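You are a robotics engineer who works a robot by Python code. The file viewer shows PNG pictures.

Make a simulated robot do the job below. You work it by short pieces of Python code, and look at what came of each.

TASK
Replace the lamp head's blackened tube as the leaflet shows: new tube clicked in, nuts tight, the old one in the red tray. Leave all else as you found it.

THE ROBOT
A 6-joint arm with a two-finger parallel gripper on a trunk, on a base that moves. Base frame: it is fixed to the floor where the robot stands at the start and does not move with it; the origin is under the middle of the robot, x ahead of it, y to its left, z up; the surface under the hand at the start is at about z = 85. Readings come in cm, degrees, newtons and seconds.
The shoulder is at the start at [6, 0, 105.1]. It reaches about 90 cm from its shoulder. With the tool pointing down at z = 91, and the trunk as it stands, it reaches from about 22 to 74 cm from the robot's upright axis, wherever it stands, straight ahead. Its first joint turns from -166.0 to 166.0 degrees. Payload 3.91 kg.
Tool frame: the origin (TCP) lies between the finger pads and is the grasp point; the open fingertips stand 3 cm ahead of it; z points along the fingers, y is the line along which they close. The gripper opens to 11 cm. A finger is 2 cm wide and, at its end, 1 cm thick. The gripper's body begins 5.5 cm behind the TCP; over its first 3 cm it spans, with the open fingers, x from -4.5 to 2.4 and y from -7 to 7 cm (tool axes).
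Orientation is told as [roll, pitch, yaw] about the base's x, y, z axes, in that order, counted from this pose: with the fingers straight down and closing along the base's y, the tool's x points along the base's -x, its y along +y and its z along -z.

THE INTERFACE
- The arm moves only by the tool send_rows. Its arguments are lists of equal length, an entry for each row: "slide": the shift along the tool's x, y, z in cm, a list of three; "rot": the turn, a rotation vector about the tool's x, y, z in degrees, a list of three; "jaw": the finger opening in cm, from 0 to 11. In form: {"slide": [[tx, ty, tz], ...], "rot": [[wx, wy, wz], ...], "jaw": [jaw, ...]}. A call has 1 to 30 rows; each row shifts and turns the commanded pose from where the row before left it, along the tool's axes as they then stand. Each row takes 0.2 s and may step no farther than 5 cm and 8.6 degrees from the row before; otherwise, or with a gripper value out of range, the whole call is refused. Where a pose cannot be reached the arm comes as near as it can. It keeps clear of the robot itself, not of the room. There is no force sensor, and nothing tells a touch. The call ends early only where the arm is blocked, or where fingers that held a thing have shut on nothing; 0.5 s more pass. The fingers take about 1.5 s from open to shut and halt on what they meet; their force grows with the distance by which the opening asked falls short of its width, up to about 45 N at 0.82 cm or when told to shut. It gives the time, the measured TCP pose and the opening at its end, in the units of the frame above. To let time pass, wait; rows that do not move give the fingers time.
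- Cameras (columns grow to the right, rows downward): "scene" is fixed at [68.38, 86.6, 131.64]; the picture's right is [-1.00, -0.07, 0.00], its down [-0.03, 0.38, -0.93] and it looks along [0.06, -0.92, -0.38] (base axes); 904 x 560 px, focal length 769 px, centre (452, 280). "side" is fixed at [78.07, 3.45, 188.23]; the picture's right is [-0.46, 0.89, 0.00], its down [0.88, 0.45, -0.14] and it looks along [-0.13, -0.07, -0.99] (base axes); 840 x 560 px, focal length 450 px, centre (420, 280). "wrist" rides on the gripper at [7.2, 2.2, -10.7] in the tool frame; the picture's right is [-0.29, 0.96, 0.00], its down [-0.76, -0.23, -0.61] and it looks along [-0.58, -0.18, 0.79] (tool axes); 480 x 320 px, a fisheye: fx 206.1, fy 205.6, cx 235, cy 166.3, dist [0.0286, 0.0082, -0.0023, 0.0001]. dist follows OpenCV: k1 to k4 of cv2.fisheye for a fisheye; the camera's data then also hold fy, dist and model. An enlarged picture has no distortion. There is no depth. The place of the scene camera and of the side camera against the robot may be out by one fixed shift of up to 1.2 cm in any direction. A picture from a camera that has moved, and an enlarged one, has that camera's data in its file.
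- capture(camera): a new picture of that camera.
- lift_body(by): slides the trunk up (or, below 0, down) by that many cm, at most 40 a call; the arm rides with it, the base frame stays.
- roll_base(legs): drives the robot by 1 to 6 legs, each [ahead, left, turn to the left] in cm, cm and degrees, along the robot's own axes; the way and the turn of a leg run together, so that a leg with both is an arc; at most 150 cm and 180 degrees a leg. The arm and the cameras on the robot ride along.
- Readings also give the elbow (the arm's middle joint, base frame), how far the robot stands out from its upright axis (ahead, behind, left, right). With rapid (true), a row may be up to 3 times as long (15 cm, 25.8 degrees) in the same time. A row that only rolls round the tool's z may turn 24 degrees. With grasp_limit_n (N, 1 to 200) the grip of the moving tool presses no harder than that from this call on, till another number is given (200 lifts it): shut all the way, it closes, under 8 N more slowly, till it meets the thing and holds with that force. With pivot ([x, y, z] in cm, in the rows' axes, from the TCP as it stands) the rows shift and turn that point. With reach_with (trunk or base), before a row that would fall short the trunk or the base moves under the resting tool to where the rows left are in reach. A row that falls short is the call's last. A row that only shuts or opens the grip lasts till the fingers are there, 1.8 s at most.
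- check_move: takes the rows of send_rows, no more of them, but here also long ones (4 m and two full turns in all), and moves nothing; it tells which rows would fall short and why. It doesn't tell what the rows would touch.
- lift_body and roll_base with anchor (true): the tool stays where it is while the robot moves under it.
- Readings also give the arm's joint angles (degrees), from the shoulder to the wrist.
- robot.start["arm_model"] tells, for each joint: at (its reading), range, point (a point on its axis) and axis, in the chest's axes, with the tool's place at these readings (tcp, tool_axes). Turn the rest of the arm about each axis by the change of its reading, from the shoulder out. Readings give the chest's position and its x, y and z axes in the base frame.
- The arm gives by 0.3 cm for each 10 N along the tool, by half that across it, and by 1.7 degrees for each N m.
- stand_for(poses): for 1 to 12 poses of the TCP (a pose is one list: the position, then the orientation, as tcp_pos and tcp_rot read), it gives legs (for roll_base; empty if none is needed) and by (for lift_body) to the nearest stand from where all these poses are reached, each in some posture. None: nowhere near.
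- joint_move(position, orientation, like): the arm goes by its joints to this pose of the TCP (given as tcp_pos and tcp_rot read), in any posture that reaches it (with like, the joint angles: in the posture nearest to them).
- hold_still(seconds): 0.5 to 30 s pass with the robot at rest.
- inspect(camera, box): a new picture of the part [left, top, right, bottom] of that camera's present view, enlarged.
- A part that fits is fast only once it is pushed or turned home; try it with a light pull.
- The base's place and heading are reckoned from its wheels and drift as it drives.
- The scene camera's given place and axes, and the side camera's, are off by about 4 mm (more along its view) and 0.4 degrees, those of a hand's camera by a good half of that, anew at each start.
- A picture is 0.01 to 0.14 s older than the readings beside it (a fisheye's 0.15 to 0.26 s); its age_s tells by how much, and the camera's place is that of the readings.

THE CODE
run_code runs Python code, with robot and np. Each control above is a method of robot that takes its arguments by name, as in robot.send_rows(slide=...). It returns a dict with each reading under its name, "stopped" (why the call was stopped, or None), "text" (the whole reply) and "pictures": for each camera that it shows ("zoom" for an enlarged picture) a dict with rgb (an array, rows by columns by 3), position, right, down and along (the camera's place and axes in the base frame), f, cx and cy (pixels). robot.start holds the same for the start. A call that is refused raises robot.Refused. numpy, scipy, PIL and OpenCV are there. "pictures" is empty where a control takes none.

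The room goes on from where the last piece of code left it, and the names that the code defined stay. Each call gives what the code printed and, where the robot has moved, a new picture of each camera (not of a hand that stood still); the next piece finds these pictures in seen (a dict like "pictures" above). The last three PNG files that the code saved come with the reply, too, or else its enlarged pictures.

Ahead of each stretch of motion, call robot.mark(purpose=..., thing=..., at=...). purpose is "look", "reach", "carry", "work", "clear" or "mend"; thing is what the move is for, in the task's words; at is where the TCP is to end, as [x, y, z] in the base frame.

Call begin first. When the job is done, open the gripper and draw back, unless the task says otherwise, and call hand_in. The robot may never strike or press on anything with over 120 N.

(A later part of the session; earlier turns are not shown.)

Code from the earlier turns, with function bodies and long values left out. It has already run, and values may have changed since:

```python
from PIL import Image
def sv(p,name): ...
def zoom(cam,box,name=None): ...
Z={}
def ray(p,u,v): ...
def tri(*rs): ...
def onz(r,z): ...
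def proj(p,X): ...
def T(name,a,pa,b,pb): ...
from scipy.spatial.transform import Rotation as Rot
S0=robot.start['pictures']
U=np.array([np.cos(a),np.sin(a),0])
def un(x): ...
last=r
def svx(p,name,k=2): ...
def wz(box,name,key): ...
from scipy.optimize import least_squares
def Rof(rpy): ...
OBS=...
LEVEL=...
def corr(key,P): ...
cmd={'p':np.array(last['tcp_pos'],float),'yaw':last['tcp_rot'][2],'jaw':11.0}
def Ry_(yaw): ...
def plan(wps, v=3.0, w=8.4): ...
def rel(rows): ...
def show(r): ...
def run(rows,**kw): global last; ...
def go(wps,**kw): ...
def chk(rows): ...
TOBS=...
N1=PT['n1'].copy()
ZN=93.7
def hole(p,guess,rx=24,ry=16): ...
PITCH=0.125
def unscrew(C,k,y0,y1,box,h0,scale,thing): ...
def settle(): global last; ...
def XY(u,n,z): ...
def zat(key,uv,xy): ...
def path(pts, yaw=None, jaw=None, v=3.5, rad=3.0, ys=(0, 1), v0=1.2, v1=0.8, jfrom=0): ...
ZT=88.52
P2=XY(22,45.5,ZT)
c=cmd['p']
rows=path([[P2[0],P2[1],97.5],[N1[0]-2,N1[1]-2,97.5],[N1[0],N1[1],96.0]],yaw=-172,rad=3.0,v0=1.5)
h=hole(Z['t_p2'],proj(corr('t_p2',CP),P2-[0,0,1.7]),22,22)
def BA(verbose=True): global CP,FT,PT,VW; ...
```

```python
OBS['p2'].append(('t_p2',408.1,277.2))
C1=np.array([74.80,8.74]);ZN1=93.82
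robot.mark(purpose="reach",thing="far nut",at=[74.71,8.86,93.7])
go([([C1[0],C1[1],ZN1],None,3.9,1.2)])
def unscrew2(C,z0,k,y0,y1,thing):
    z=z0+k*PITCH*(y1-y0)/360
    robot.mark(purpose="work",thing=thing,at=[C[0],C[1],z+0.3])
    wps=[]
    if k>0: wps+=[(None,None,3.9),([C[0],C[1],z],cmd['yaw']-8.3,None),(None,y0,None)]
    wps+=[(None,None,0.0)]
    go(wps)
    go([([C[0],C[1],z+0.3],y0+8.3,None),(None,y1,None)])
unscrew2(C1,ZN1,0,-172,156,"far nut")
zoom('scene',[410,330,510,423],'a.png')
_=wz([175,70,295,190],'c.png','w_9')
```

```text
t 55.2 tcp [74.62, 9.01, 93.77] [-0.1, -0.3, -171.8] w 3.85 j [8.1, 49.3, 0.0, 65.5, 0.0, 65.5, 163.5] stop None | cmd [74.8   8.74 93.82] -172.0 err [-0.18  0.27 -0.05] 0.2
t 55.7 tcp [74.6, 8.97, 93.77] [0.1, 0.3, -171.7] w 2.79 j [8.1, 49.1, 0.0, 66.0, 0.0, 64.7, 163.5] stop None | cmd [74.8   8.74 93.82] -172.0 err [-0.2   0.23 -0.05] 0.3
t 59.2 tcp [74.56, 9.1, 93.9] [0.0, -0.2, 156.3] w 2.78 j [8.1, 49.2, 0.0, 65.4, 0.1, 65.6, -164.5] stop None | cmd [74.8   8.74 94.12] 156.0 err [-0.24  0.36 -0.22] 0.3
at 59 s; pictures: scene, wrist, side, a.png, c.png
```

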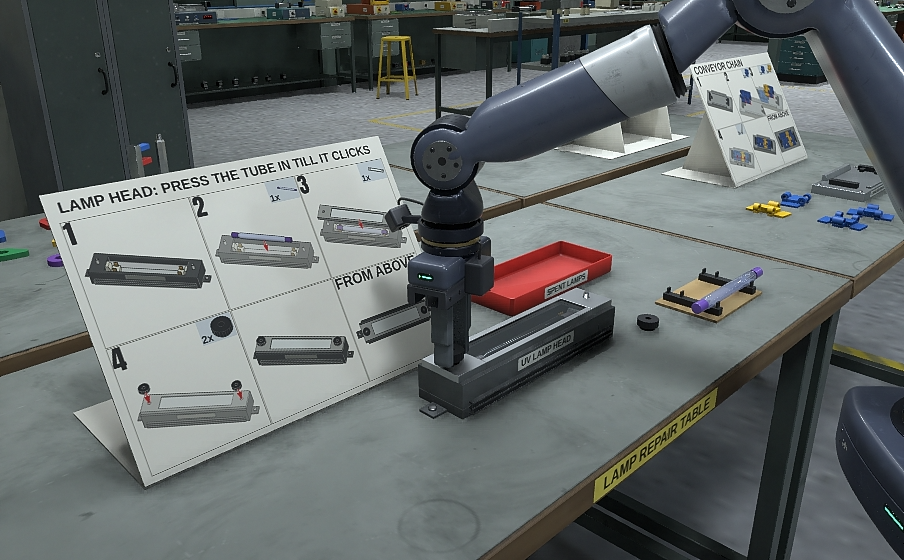

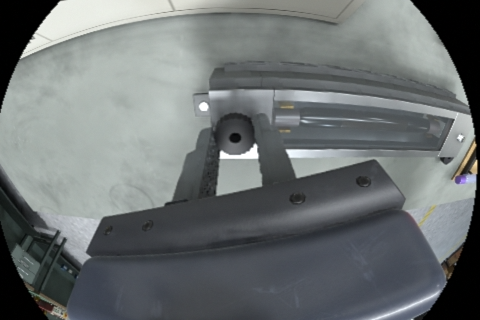

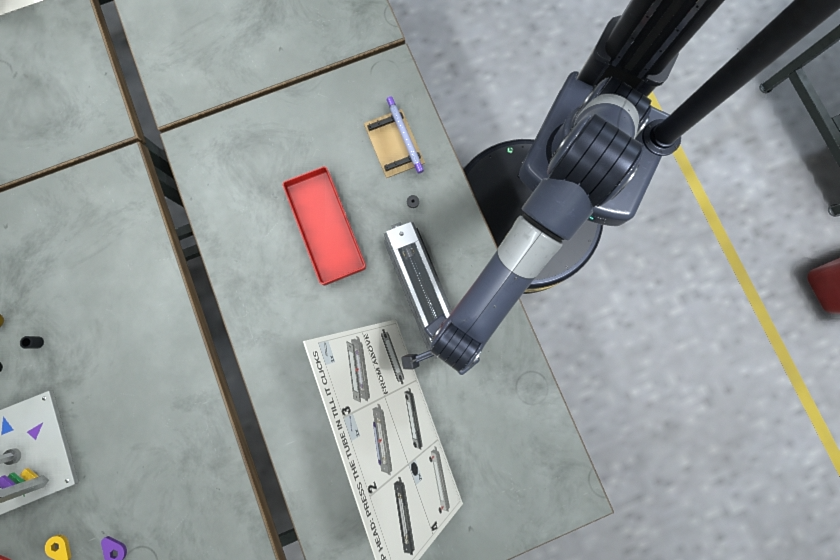

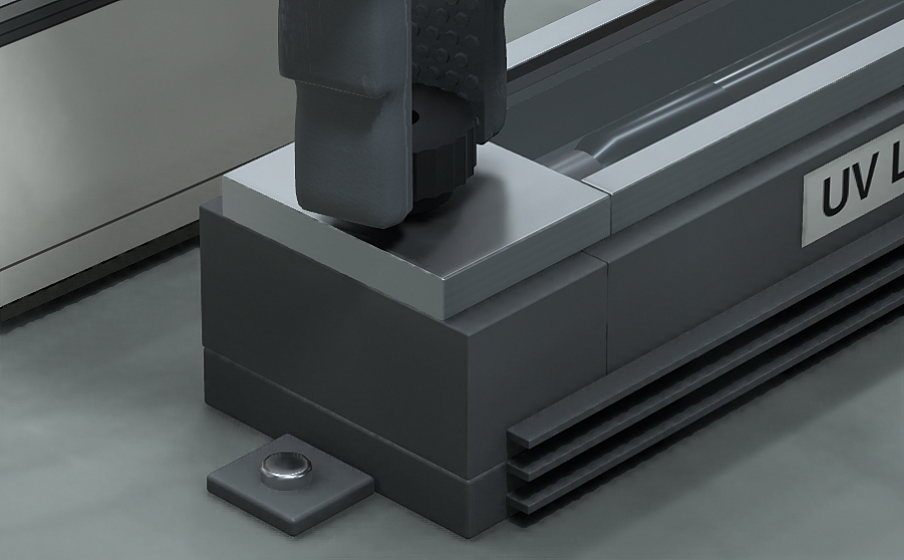

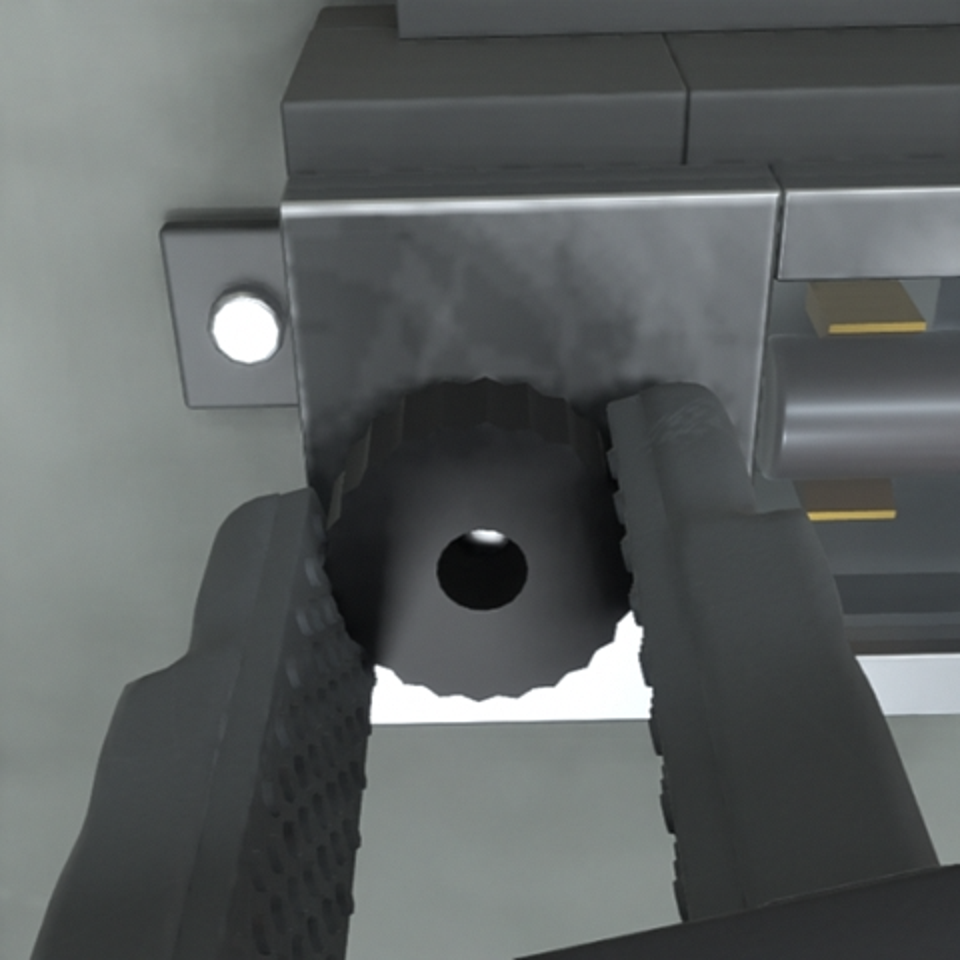

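```python
crops=[]
for k in range(1,5):
    unscrew2(C1,ZN1,k,-172,156,"far nut")
    p=zoom('scene',[410,330,510,423],'a.png');crops.append(np.asarray(p['rgb'])[20:260,280:520])
    g=np.asarray(p['rgb']).astype(float).mean(2)[60:135,413:417].mean(1)
    v=60+np.argmin(np.convolve(g,np.ones(9)/9,'same')[5:-5])+5.5
    rise=(122.3-v)/49.;print('rise',rise,'exp',(k+1)*0.114)
    if rise-(k+1)*0.114>0.1:break
Image.fromarray(np.hstack(crops).astype(np.uint8)).save('b.png')
```

```text
t 63.5 tcp [74.68, 8.86, 93.94] [-0.2, -0.2, -171.9] w 2.79 j [8.2, 49.2, 0.0, 65.4, 0.2, 65.5, 163.6] stop None | cmd [74.8    8.74  93.934] -172.0 err [-0.12   0.12   0.006] 0.1
t 67.0 tcp [74.74, 9.06, 94.14] [0.0, -0.2, 156.4] w 2.79 j [8.2, 49.0, 0.0, 65.5, 0.2, 65.5, -164.8] stop None | cmd [74.8    8.74  94.234] 156.0 err [-0.06   0.32  -0.094] 0.4
rise 0.22040816326530607 exp 0.228
t 71.3 tcp [74.72, 9.01, 94.13] [0.0, -0.2, -172.0] w 2.79 j [8.2, 49.1, 0.0, 65.3, 0.1, 65.7, 163.7] stop None | cmd [74.8    8.74  94.048] -172.0 err [-0.08   0.27   0.082] 0.0
t 74.8 tcp [74.67, 9.03, 94.14] [-0.2, -0.1, 156.3] w 2.79 j [8.2, 48.9, 0.0, 65.5, 0.2, 65.6, -164.7] stop None | cmd [74.8    8.74  94.348] 156.0 err [-0.13   0.29  -0.208] 0.3
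rise 0.32244897959183666 exp 0.342
t 79.1 tcp [74.72, 8.92, 94.08] [-0.2, -0.2, -171.9] w 2.84 j [8.2, 49.1, 0.0, 65.2, 0.1, 65.9, 163.6] stop None | cmd [74.8    8.74  94.162] -172.0 err [-0.08   0.18  -0.082] 0.1
t 82.6 tcp [74.54, 9.03, 94.13] [0.0, -0.1, 156.4] w 2.84 j [8.2, 48.8, 0.0, 65.6, 0.2, 65.6, -164.7] stop None | cmd [74.8    8.74  94.462] 156.0 err [-0.26   0.29  -0.332] 0.4
rise 0.4448979591836734 exp 0.456
t 86.9 tcp [74.52, 8.98, 94.16] [-0.2, -0.2, -172.1] w 2.85 j [8.2, 49.0, 0.0, 65.2, 0.2, 66.0, 163.8] stop None | cmd [74.8    8.74  94.276] -172.0 err [-0.28   0.24  -0.116] -0.1
t 90.3 tcp [74.48, 9.0, 94.44] [0.0, 0.1, 156.4] w 2.85 j [8.1, 48.5, 0.0, 65.5, -0.1, 65.8, -164.4] stop None | cmd [74.8    8.74  94.576] 156.0 err [-0.32   0.26  -0.136] 0.4
rise 0.6897959183673469 exp 0.5700000000000001
at 90 s; pictures: scene, wrist, side, a.png, b.png
```

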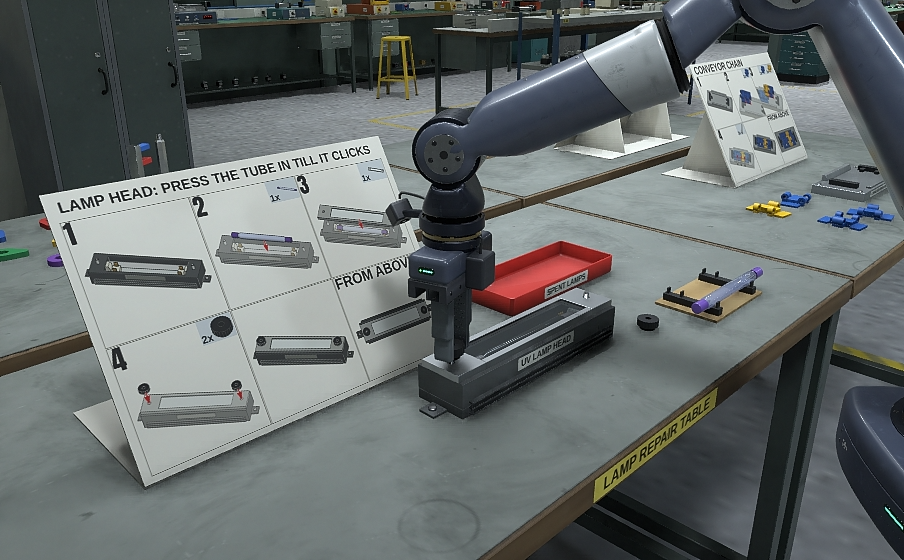

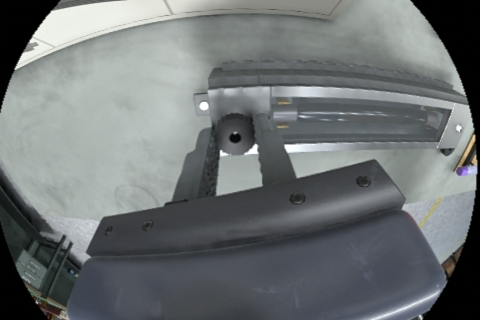

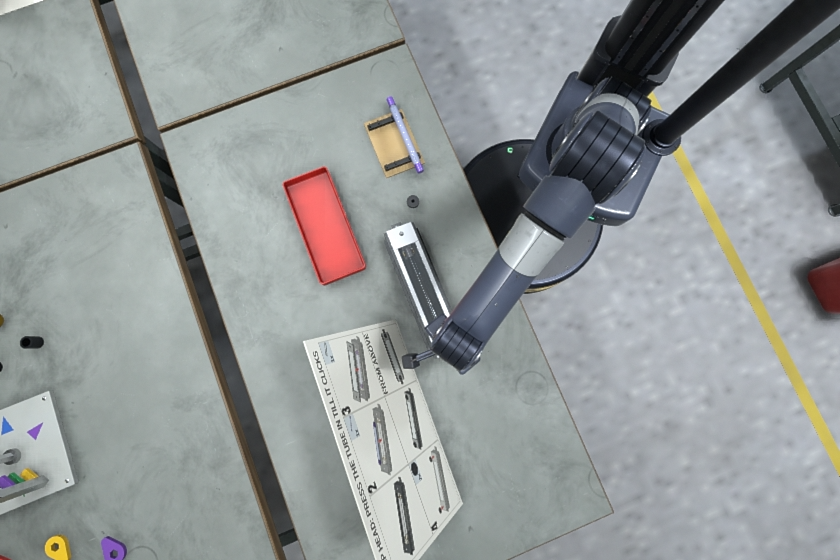

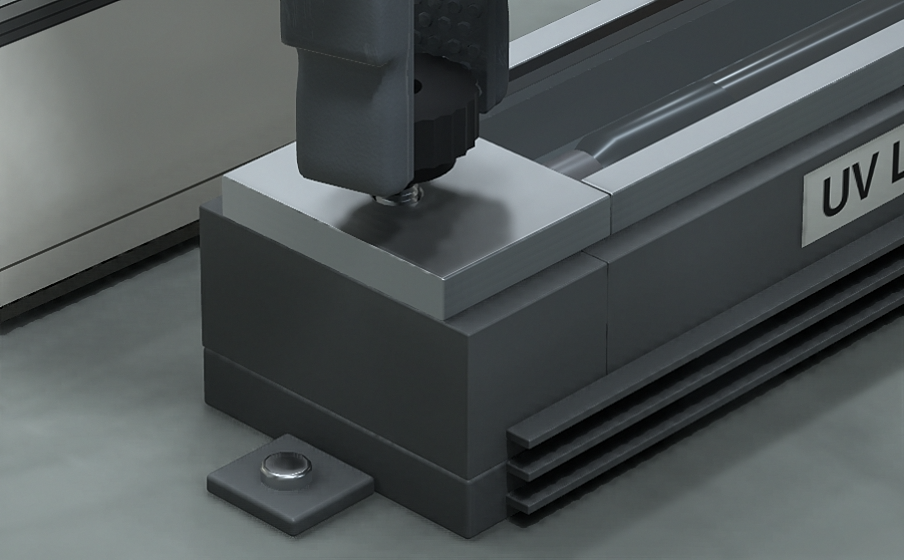

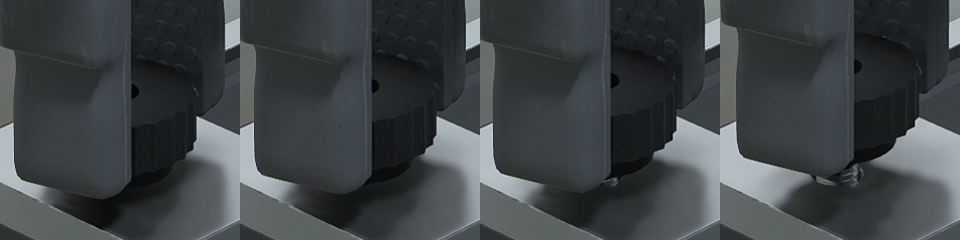

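```python
P1=XY(62,44.5,88.55)
robot.mark(purpose="carry",thing="far nut",at=list(P1))
c=cmd['p']
rows=path([[c[0],c[1],97.3],[P1[0],P1[1],97.3],P1],yaw=100,rad=2.0,v0=0.5)
print(len(rows))
run(rows)
bx=proj(S0['scene'],P1+[-1,0,-1.5]);BOXP1=[int(bx[0])-50,int(bx[1])-46,int(bx[0])+50,int(bx[1])+47]
Z['s_p1a']=zoom('scene',BOXP1,'a.png')
```

```text
10
t 92.7 tcp [73.89, 18.11, 88.48] [0.0, 0.0, 99.9] w 2.85 j [-1.6, 52.4, 0.0, 70.3, 0.1, 57.2, -98.5] stop None | cmd [74.151 18.051 88.55 ] 100.0 err [-0.261  0.059 -0.07 ] -0.1
at 93 s; pictures: scene, wrist, side, a.png
```

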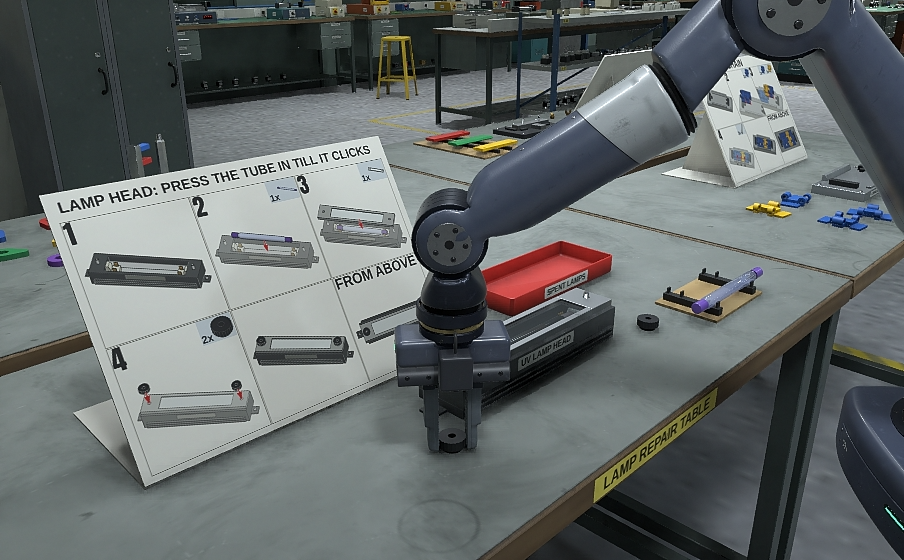

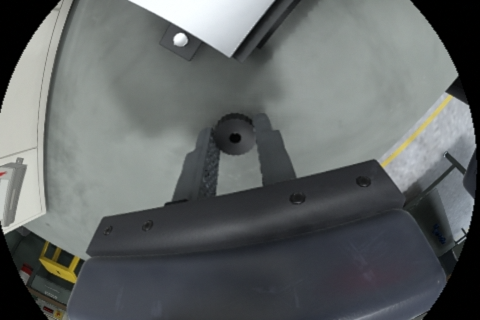

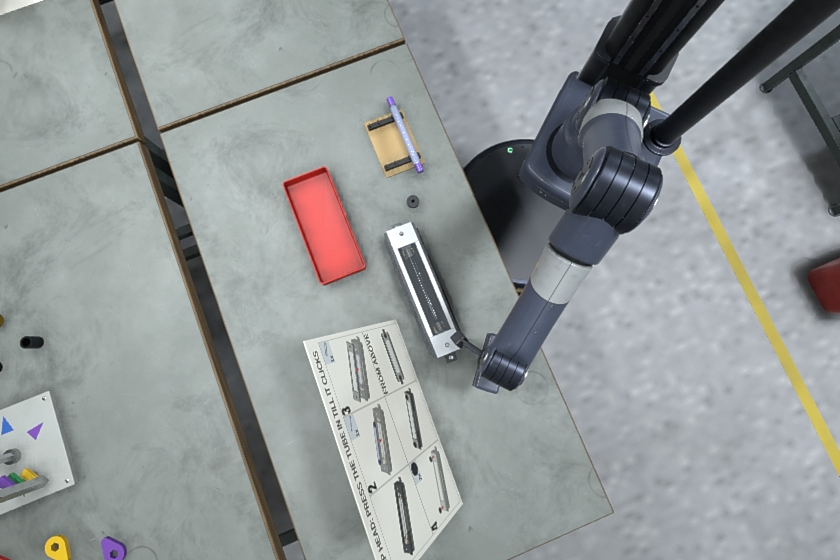

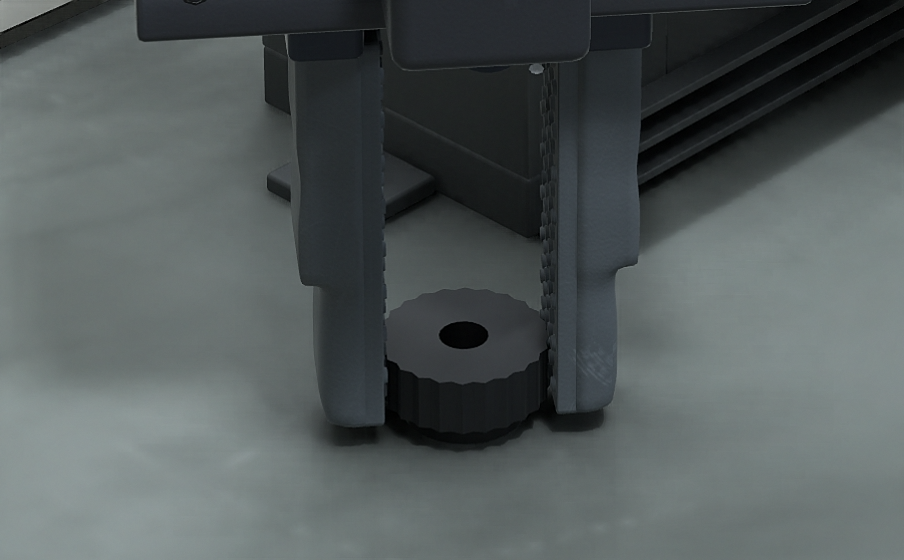

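```python
robot.mark(purpose="clear",thing="far nut",at=list(P1))
go([(None,None,4.4)])
Z['s_p1']=zoom('scene',BOXP1)
print(hole(Z['s_p1a'],(463,335),30,20),hole(Z['s_p1'],(463,337),30,20))
_=wz([130,0,310,180],'a.png','w_10')
def B(p):
    f=(np.array(p)@U-29)/26;return np.array([-0.13,0.09,0.03])*(1-f)+np.array([-0.18,0.2,-0.08])*f
def aim(p): return np.array(p)-B(p)
YL=49.35
CC=XY(42.24,50.93,92.7)
robot.mark(purpose="reach",thing="cover",at=list(CC))
t=aim(CC)
rows=path([[P1[0],P1[1],97.5],[t[0],t[1],97.5],t],yaw=YL,jaw=7.6,rad=3.0,ys=(0.1,0.75),jfrom=0.2)
print(len(rows));run(rows)
Z['s_c']=zoom('scene',[470,270,570,363],'b.png')
Z['s_st1']=zoom('scene',[410,330,510,423],'c.png')
```

```text
t 93.3 tcp [74.12, 18.11, 88.41] [0.2, 0.0, 100.2] w 4.42 j [-1.5, 52.5, 0.0, 70.3, 0.1, 57.2, -98.8] stop None | cmd [74.151 18.051 88.55 ] 100.0 err [-0.031  0.059 -0.14 ] 0.2
[ 463.781  335.289 1056.307] [ 464.251  335.26  1054.234]
13
t 96.3 tcp [66.16, -1.16, 92.44] [0.3, 0.1, 49.5] w 7.64 j [21.2, 43.0, 0.0, 79.7, 0.1, 57.6, -70.8] stop None | cmd [66.313 -1.276 92.726] 49.35 err [-0.153  0.116 -0.286] 0.15
at 96 s; pictures: scene, wrist, side, a.png, b.png, c.png
```

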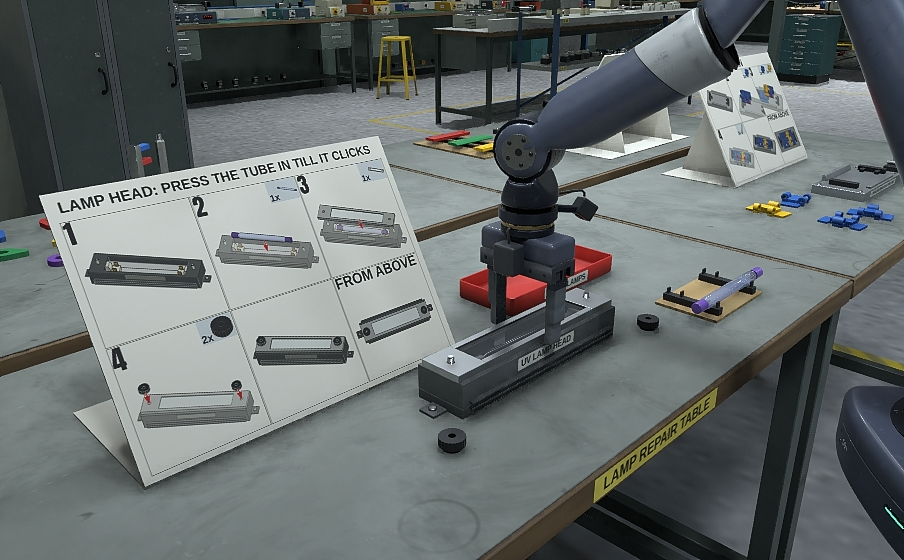

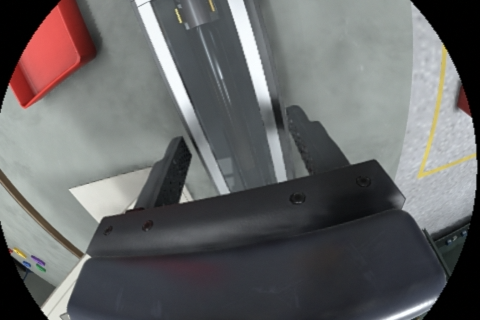

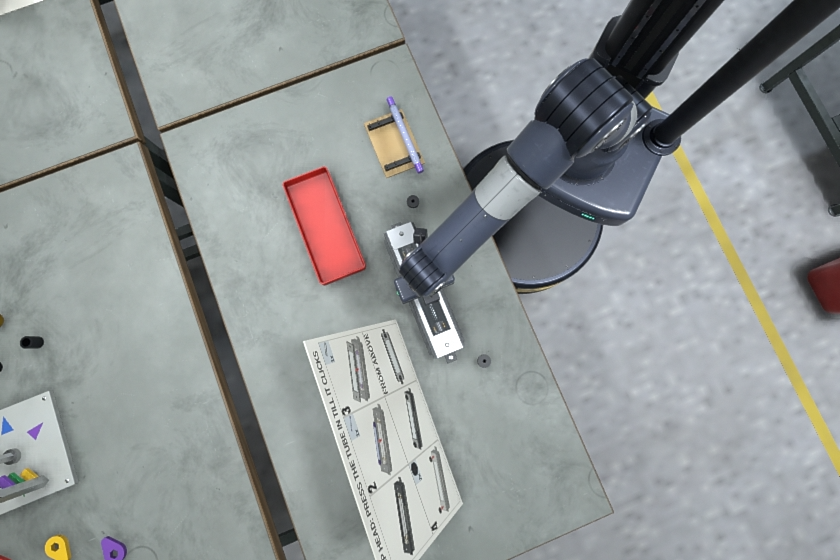

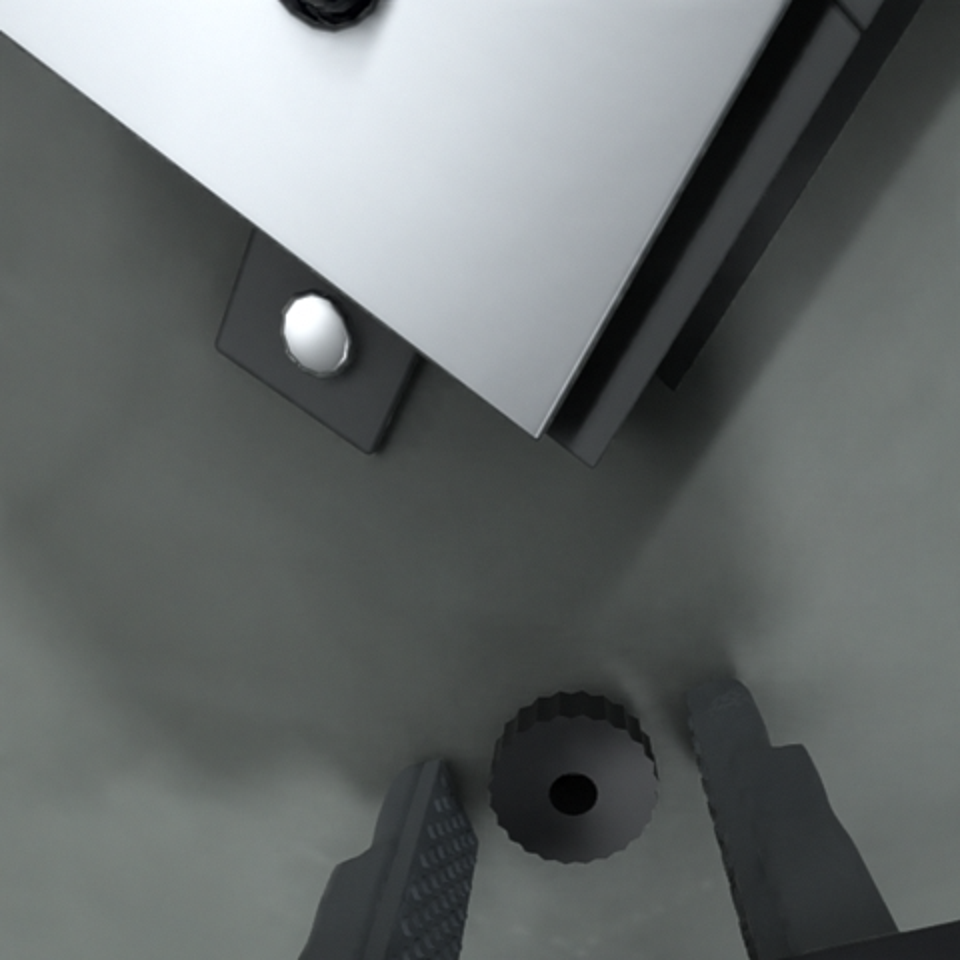

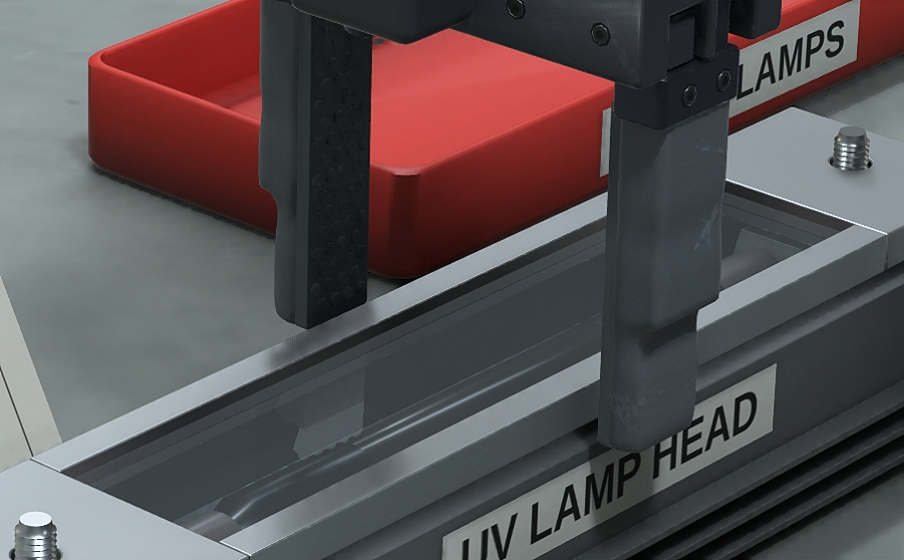

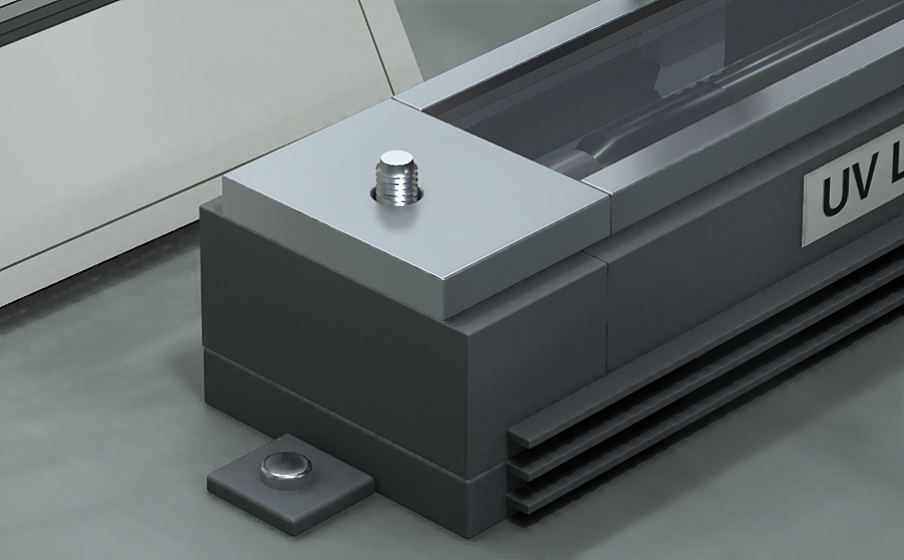

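```python
Rt=Rof(last['tcp_rot']);tp=np.array(last['tcp_pos'])
print(zat('s_c',(598,445),tp+Rt@[-1,3.85,3]),zat('s_c',(307,328),tp+Rt@[-1,-3.85,3]),tp+Rt@[-1,3.85,3],tp+Rt@[-1,-3.85,3])
Z['t_p1']=zoom('side',[420,300,520,393],'a.png')
print(hole(Z['t_p1'],proj(corr('t_p1',CP),P1-[0,0,1.8]),22,22))
```

```text
[63.853  2.108 89.747] [69.757 -2.894 89.824] [63.867  2.107 89.458] [69.722 -2.894 89.418]
[507.235 368.316 409.415]
at 96 s; pictures: a.png
```

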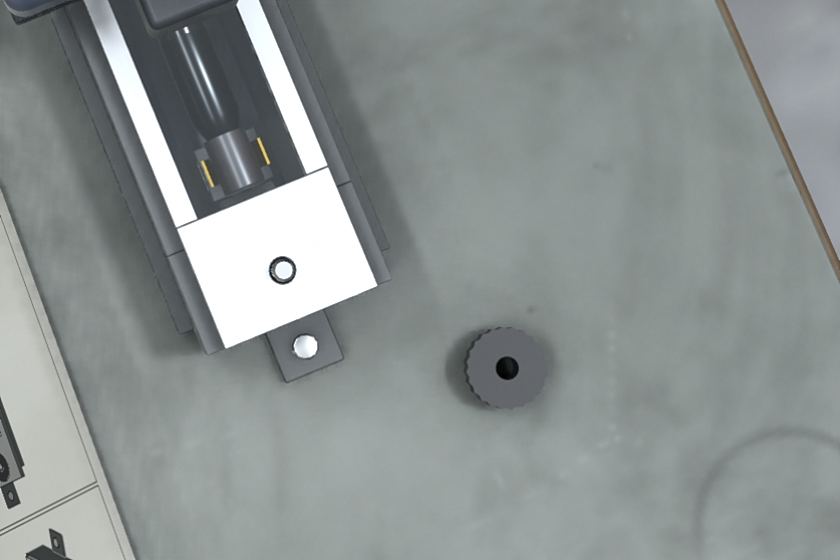

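```python
OBS['p1']=[('w_10',573.5,793.5),('s_p1',464.25,335.3),('t_p1',507.2,368.3)]
for n,(u,v) in {'c1':(537,439),'bc1':(593,467),'tab1':(370,453),'tab2':(216,347)}.items(): OBS[n].append(('w_10',u,v))
robot.mark(purpose="reach",thing="cover",at=list(CC))
r=go([(None,None,0.0)],grasp_limit_n=35)
COV_CMD=cmd['p'].copy()
_=wz([110,0,350,200],'a.png','w_cov0')
assert 5.4<r['width']<6.0
CT=aim(XY(42.24,39.8,92.7-4.38))
robot.mark(purpose="carry",thing="cover",at=list(CT))
c=cmd['p']
rows=plan([(c+[0,0,1.0],None,None,0.5),(c+[0,0,2.6],None,None,0.8)])
sv_=dict(cmd);cmd['p']=rows[-1][0];rows+=path([c+[0,0,4.5],[CT[0],CT[1],c[2]+4.5],CT],rad=2.0,v=2.5,v0=1.0,v1=0.5);cmd.update(sv_)
print(len(rows));run(rows)
Z['s_ct']=zoom('scene',[480,300,740,461],'b.png')
_=wz([110,0,350,200],'c.png','w_cov1')
```

```text
t 97.4 tcp [66.05, -1.17, 92.6] [0.0, -0.1, 49.6] w 5.85 j [21.3, 42.7, 0.0, 80.2, 0.2, 57.0, -71.0] stop None | cmd [66.313 -1.276 92.726] 49.35 err [-0.263  0.106 -0.126] 0.25
15
t 100.7 tcp [57.73, 6.13, 88.19] [0.0, 0.0, 49.6] w 5.85 j [16.0, 36.4, 0.0, 102.8, 0.2, 40.6, -65.7] stop None | cmd [57.869  5.974 88.346] 49.35 err [-0.139  0.156 -0.156] 0.25
at 101 s; pictures: scene, wrist, side, a.png, b.png, c.png
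```

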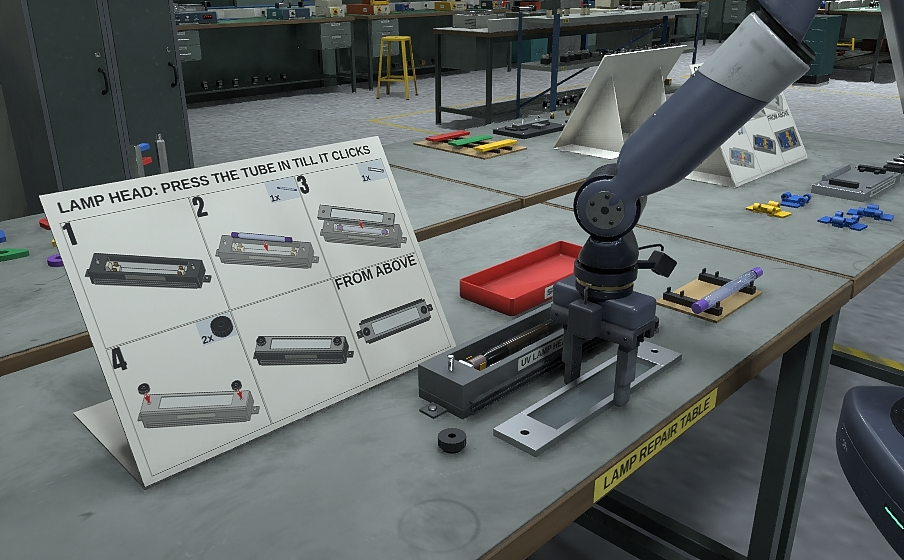

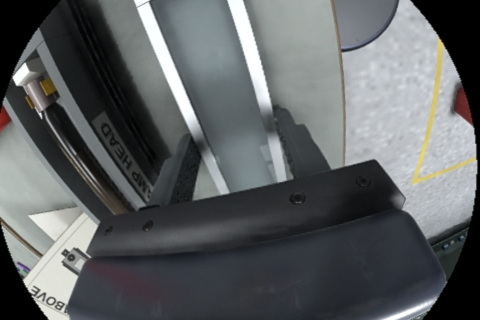

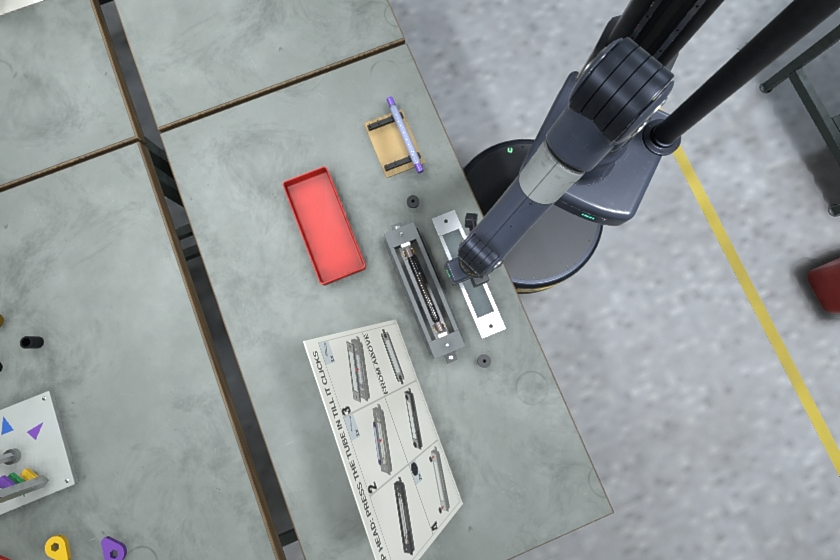

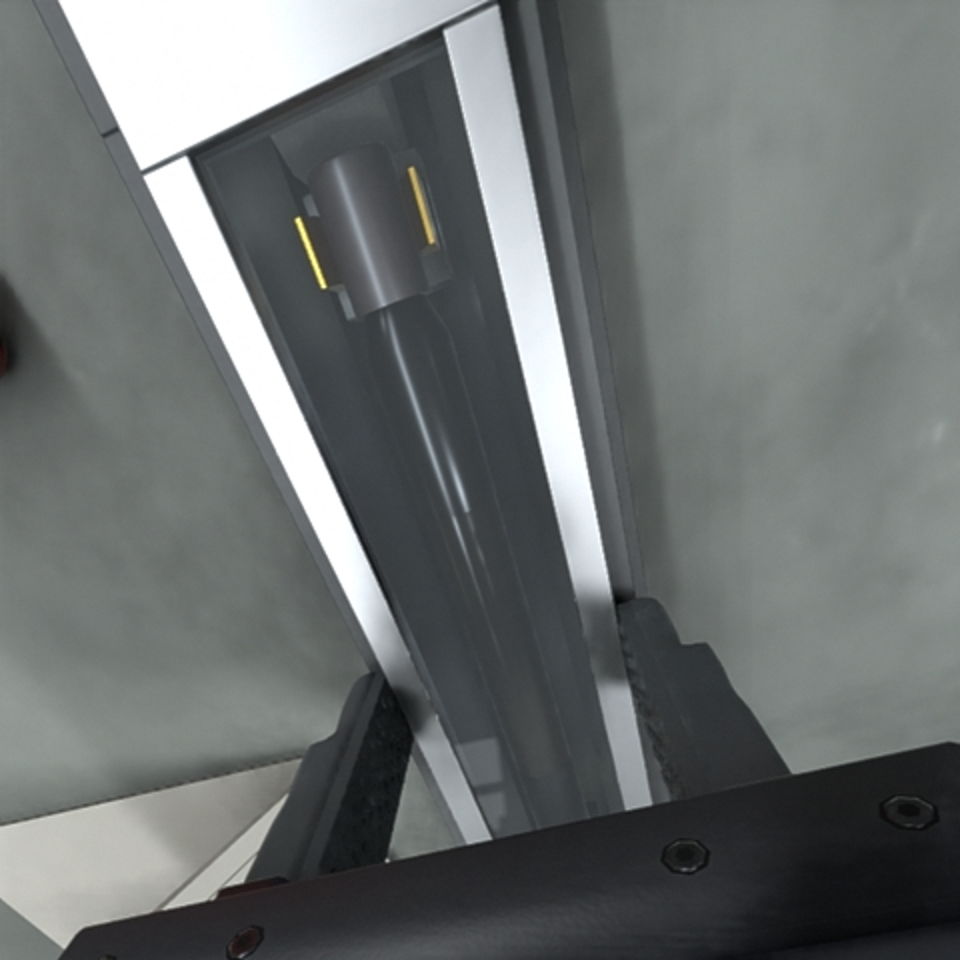

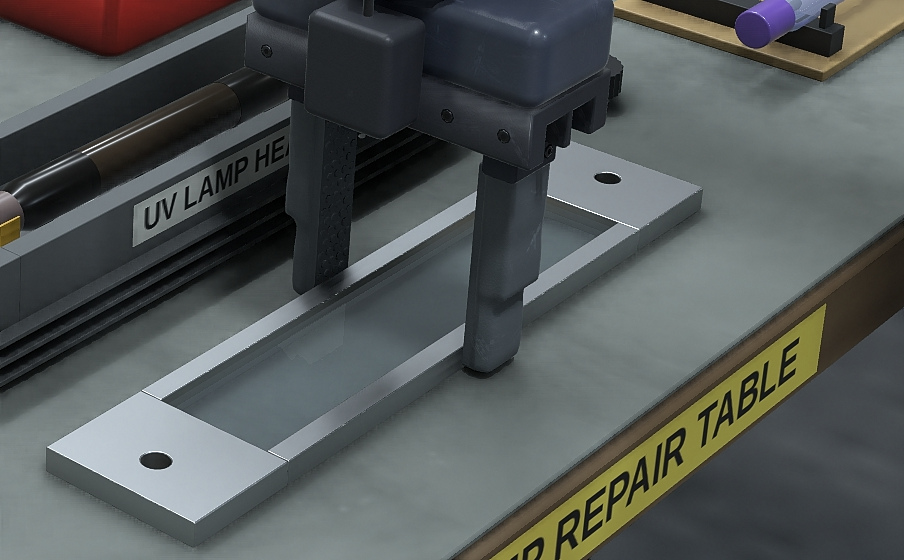

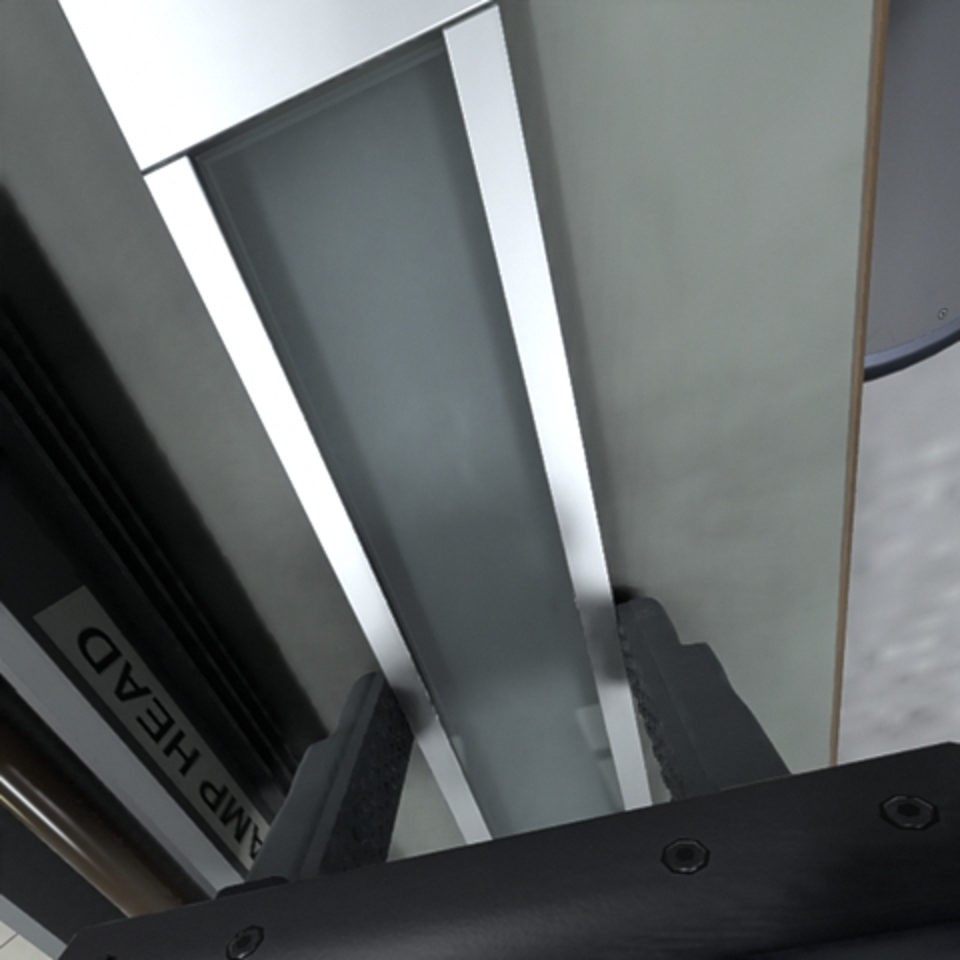

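```python
robot.mark(purpose="clear",thing="cover",at=list(CT))
go([(None,None,7.3)])
Z['s_ct2']=zoom('scene',[480,300,740,461])
print(hole(Z['s_ct'],(156,461)),hole(Z['s_ct2'],(156,461)),hole(Z['s_ct'],(607,178),20,12),hole(Z['s_ct2'],(607,178),20,12))
Z['t_o1']=zoom('side',[390,285,490,378],'a.png')
Z['t_o2']=zoom('side',[360,205,460,298],'b.png')
Z['s_o1']=zoom('scene',[430,310,530,403],'c.png')
```

```text
t 101.3 tcp [57.71, 6.16, 88.15] [0.0, 0.0, 49.6] w 7.35 j [16.0, 36.5, 0.0, 102.8, 0.2, 40.6, -65.7] stop None | cmd [57.869  5.974 88.346] 49.35 err [-0.159  0.186 -0.196] 0.25
[156.076 460.998 428.121] [156.006 461.573 431.402] [607.515 178.621 220.081] [606.962 179.079 221.96 ]
at 101 s; pictures: scene, wrist, side, a.png, b.png, c.png
```

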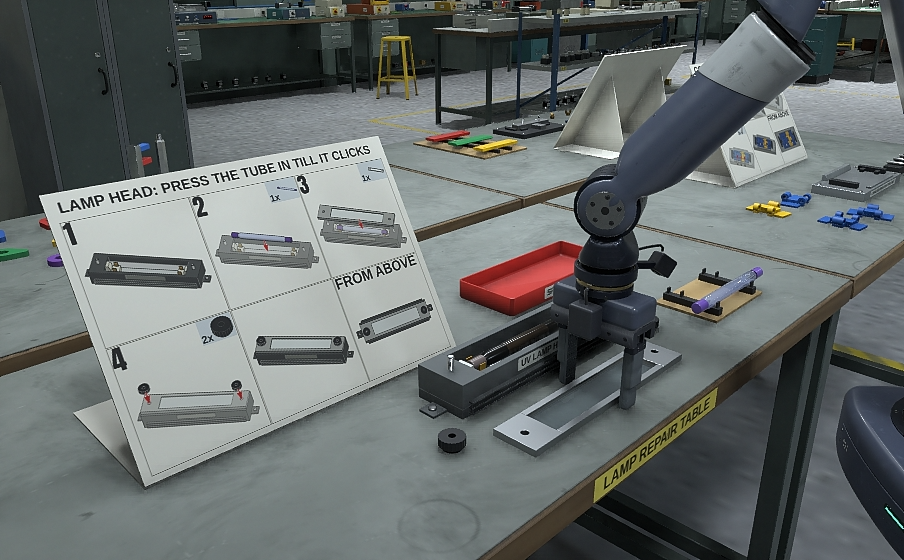

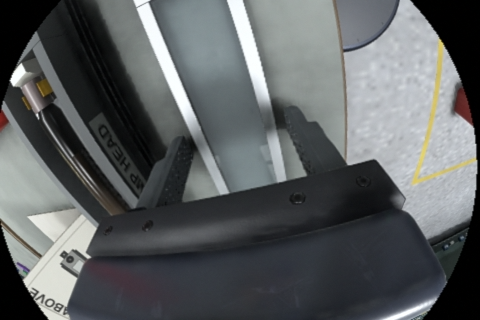

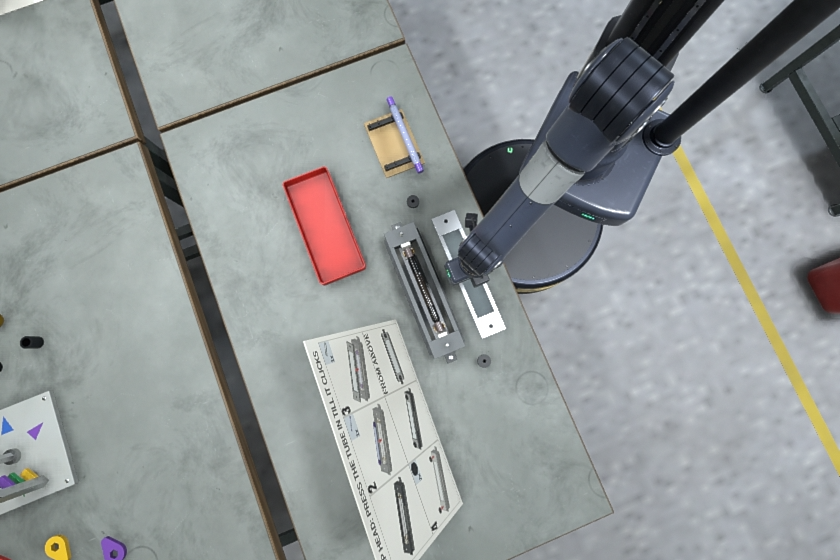

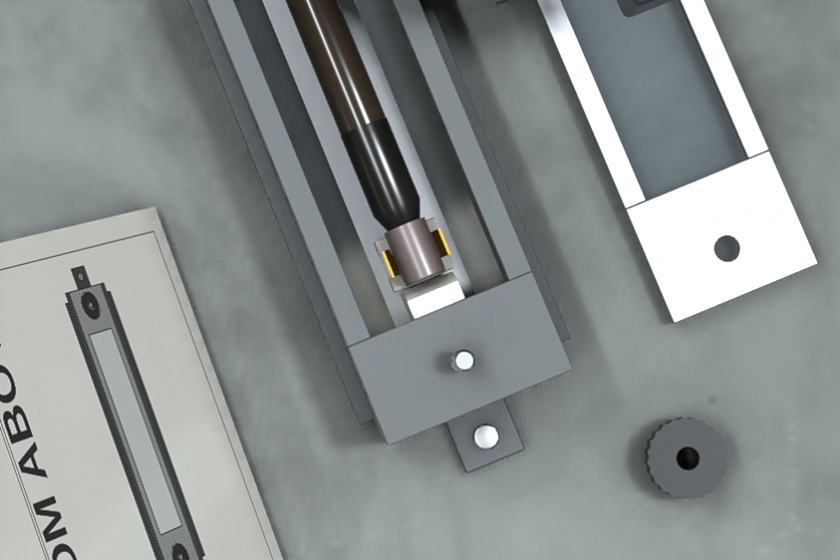

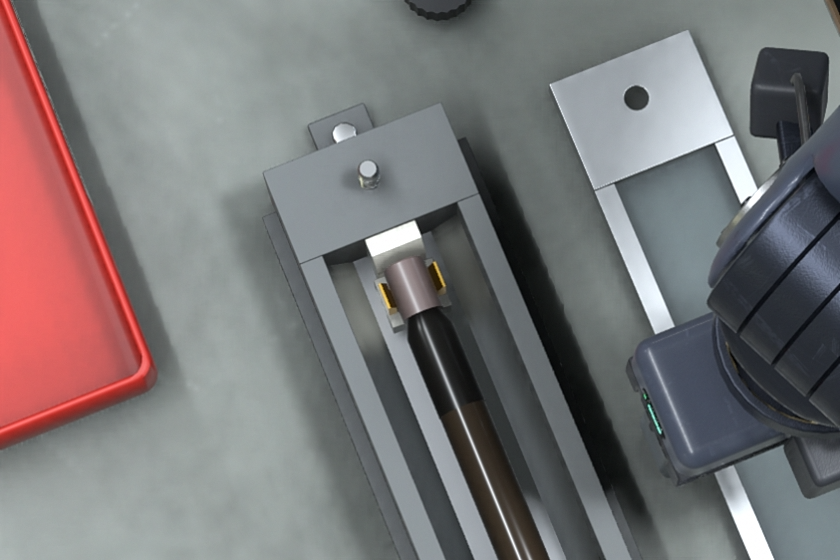

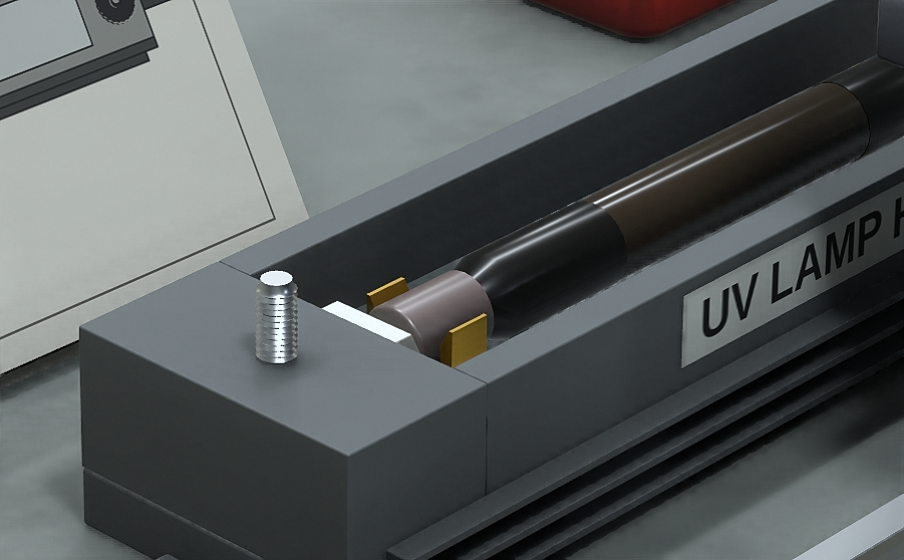

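```python
OBS['st1']=[('s_o1',276.5,278),('t_o1',463.5,360.3),('s_st1',397,157.5)]
OBS['st2']=[('s_p2b',69,42),('t_o2',367.7,168.5),('s_c',851,132)]
OBS['k1']=[('s_o1',367,293),('t_o1',392.5,277)]
OBS['k2']=[('s_o1',404,278),('t_o1',383,251)]
OBS['k3']=[('s_o1',451,330),('t_o1',450,254)]
OBS['k4']=[('s_o1',486,314),('t_o1',440,228)]
for n,(u,v) in {'cs3':(141,174),'cs2':(498,3)}.items(): OBS[n].append(('w_cov0',u,v))
OBS['k5']=[('w_cov0',297,218),('t_o2',380,284)]
OBS['k6']=[('w_cov0',324,289),('t_o2',389,309)]
OBS['k7']=[('w_cov0',411,167),('t_o2',435.5,262)]
OBS['k8']=[('w_cov0',431,244),('t_o2',444.5,287)]
LEVEL+=[['k1','k2','k3','k4','k5','k6','k7','k8'],['st1','st2'],['p1','p2']]
BA()
def TZ(k,u,v,z): return un(onz(ray(corr(k,CP),u,v),z))
print([TZ('t_o1',*q,89.56) for q in[(371,338),(507,281)]],[TZ('t_o2',*q,89.56) for q in[(322,257),(456,203)]])
_=wz([0,40,130,220],'a.png','w_11')
```

```text
[[ 0.827 -0.197 -0.137]
 [-0.388 -0.127  0.072]
 [ 0.134  0.171 -0.451]
 [ 0.118  0.451  0.155]
 [-0.396 -0.153  0.119]
 [ 0.085 -0.021 -0.223]
 [ 0.056 -0.221  0.   ]] [-0.026  0.091 -0.095]
[('(-1, 5.5, 3)', 't_g1', 0.08), ('(-1, -5.5, 3)', 't_g1', 0.07), ('(1, 5.5, 3)', 'w_1', 0.18), ('(1, -5.5, 3)', 'w_1c', 0.11), ('(-1, -5.5, 3)', 'w_1c', 0.11), ('(0, -3.4, 3)', 's_g2', 0.09), ('(-1, 2.51, 3)', 's_g2', 0.07)]
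[ 33.97 -29.57 109.19] [ 0.003 -0.011  0.002 -0.046  0.008  0.078]
[ 48.38 -12.79 109.28] [-0.068  0.029 -0.026  0.051 -0.015 -0.04 ]
[ 48.76 -12.84  88.6 ] [-0.039 -0.046  0.036 -0.025  0.013  0.018]
[ 57.53 -11.11  93.99] [ 0.148 -0.038  0.023 -0.002 -0.004 -0.008]
[ 57.65 -11.2   96.53] [-0.023  0.088 -0.075  0.032 -0.001 -0.034]
[66.05 -1.17 92.6 ] [-0.016 -0.075  0.014  0.     0.004  0.025]
[74.12 18.11 88.41] [ 0.039 -0.043  0.033  0.015 -0.003  0.012]
[74.6   8.95 95.77] [-0.012  0.131 -0.01   0.018 -0.033 -0.038]
n1 [74.718  8.961 91.935] [55.473 50.851 91.935]
n2 [ 57.626 -11.091  91.928] [29.125 50.946 91.928]
c1 [73.648 12.205 90.418] [57.237 47.926 90.418]
c2 [78.063  8.421 90.408] [57.242 53.742 90.408]
c3 [ 54.265 -10.556  90.415] [27.341 48.048 90.415]
c4 [ 58.685 -14.318  90.419] [27.366 53.852 90.419]
cs1 [70.696  8.734 90.417] [52.681 47.948 90.417]
cs2 [57.204 -7.078 90.414] [31.895 48.012 90.414]
cs3 [ 61.622 -10.855  90.417] [31.908 53.824 90.417]
bc1 [73.166 12.618 89.516] [57.236 47.291 89.516]
bc2 [78.55   8.022 89.513] [57.256 54.37  89.513]
bc3 [ 53.773 -10.137  89.52 ] [27.339 47.402 89.52 ]
tab1 [76.386 12.717 85.511] [59.409 49.67  85.511]
tab2 [78.135 11.227 85.503] [59.418 51.968 85.503]
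tab3 [ 54.173 -13.349  85.507] [25.162 49.798 85.507]
tab4 [ 55.93  -14.841  85.499] [25.175 52.103 85.499]
b1 [ 38.624 -14.988  85.564] [13.79  39.068 85.564]
b2 [ 46.12  -21.415  85.577] [13.797 48.942 85.577]
b3 [ 28.961 -26.326  85.59 ] [-1.107 39.123 85.59 ]
b4 [ 36.498 -32.75   85.576] [-1.072 49.026 85.576]
p2 [ 48.628 -12.957  86.641] [21.848 45.335 86.641]
p1 [73.957 18.105 86.641] [61.914 44.317 86.641]
st1 [74.718  8.926 91.161] [55.446 50.874 91.161]
st2 [ 57.644 -11.11   91.153] [29.123 50.972 91.153]
k1 [73.179  5.41  89.066] [51.776 51.996 89.066]
k2 [72.493  4.683 89.059] [50.777 51.95  89.059]
k3 [71.478  6.876 89.071] [51.781 49.751 89.071]
k4 [70.815  6.134 89.066] [50.785 49.731 89.066]
k5 [60.869 -8.982 89.066] [32.838 52.033 89.066]
k6 [61.543 -8.226 89.063] [33.85  52.052 89.063]
k7 [59.183 -7.546 89.066] [32.829 49.818 89.066]
k8 [59.868 -6.8   89.065] [33.841 49.852 89.065]
[array([53.513, 53.559, 89.56 ]), array([53.455, 48.243, 89.56 ])] [array([31.206, 53.67 , 89.56 ]), array([31.147, 48.3  , 89.56 ])]
at 101 s; pictures: a.png
```

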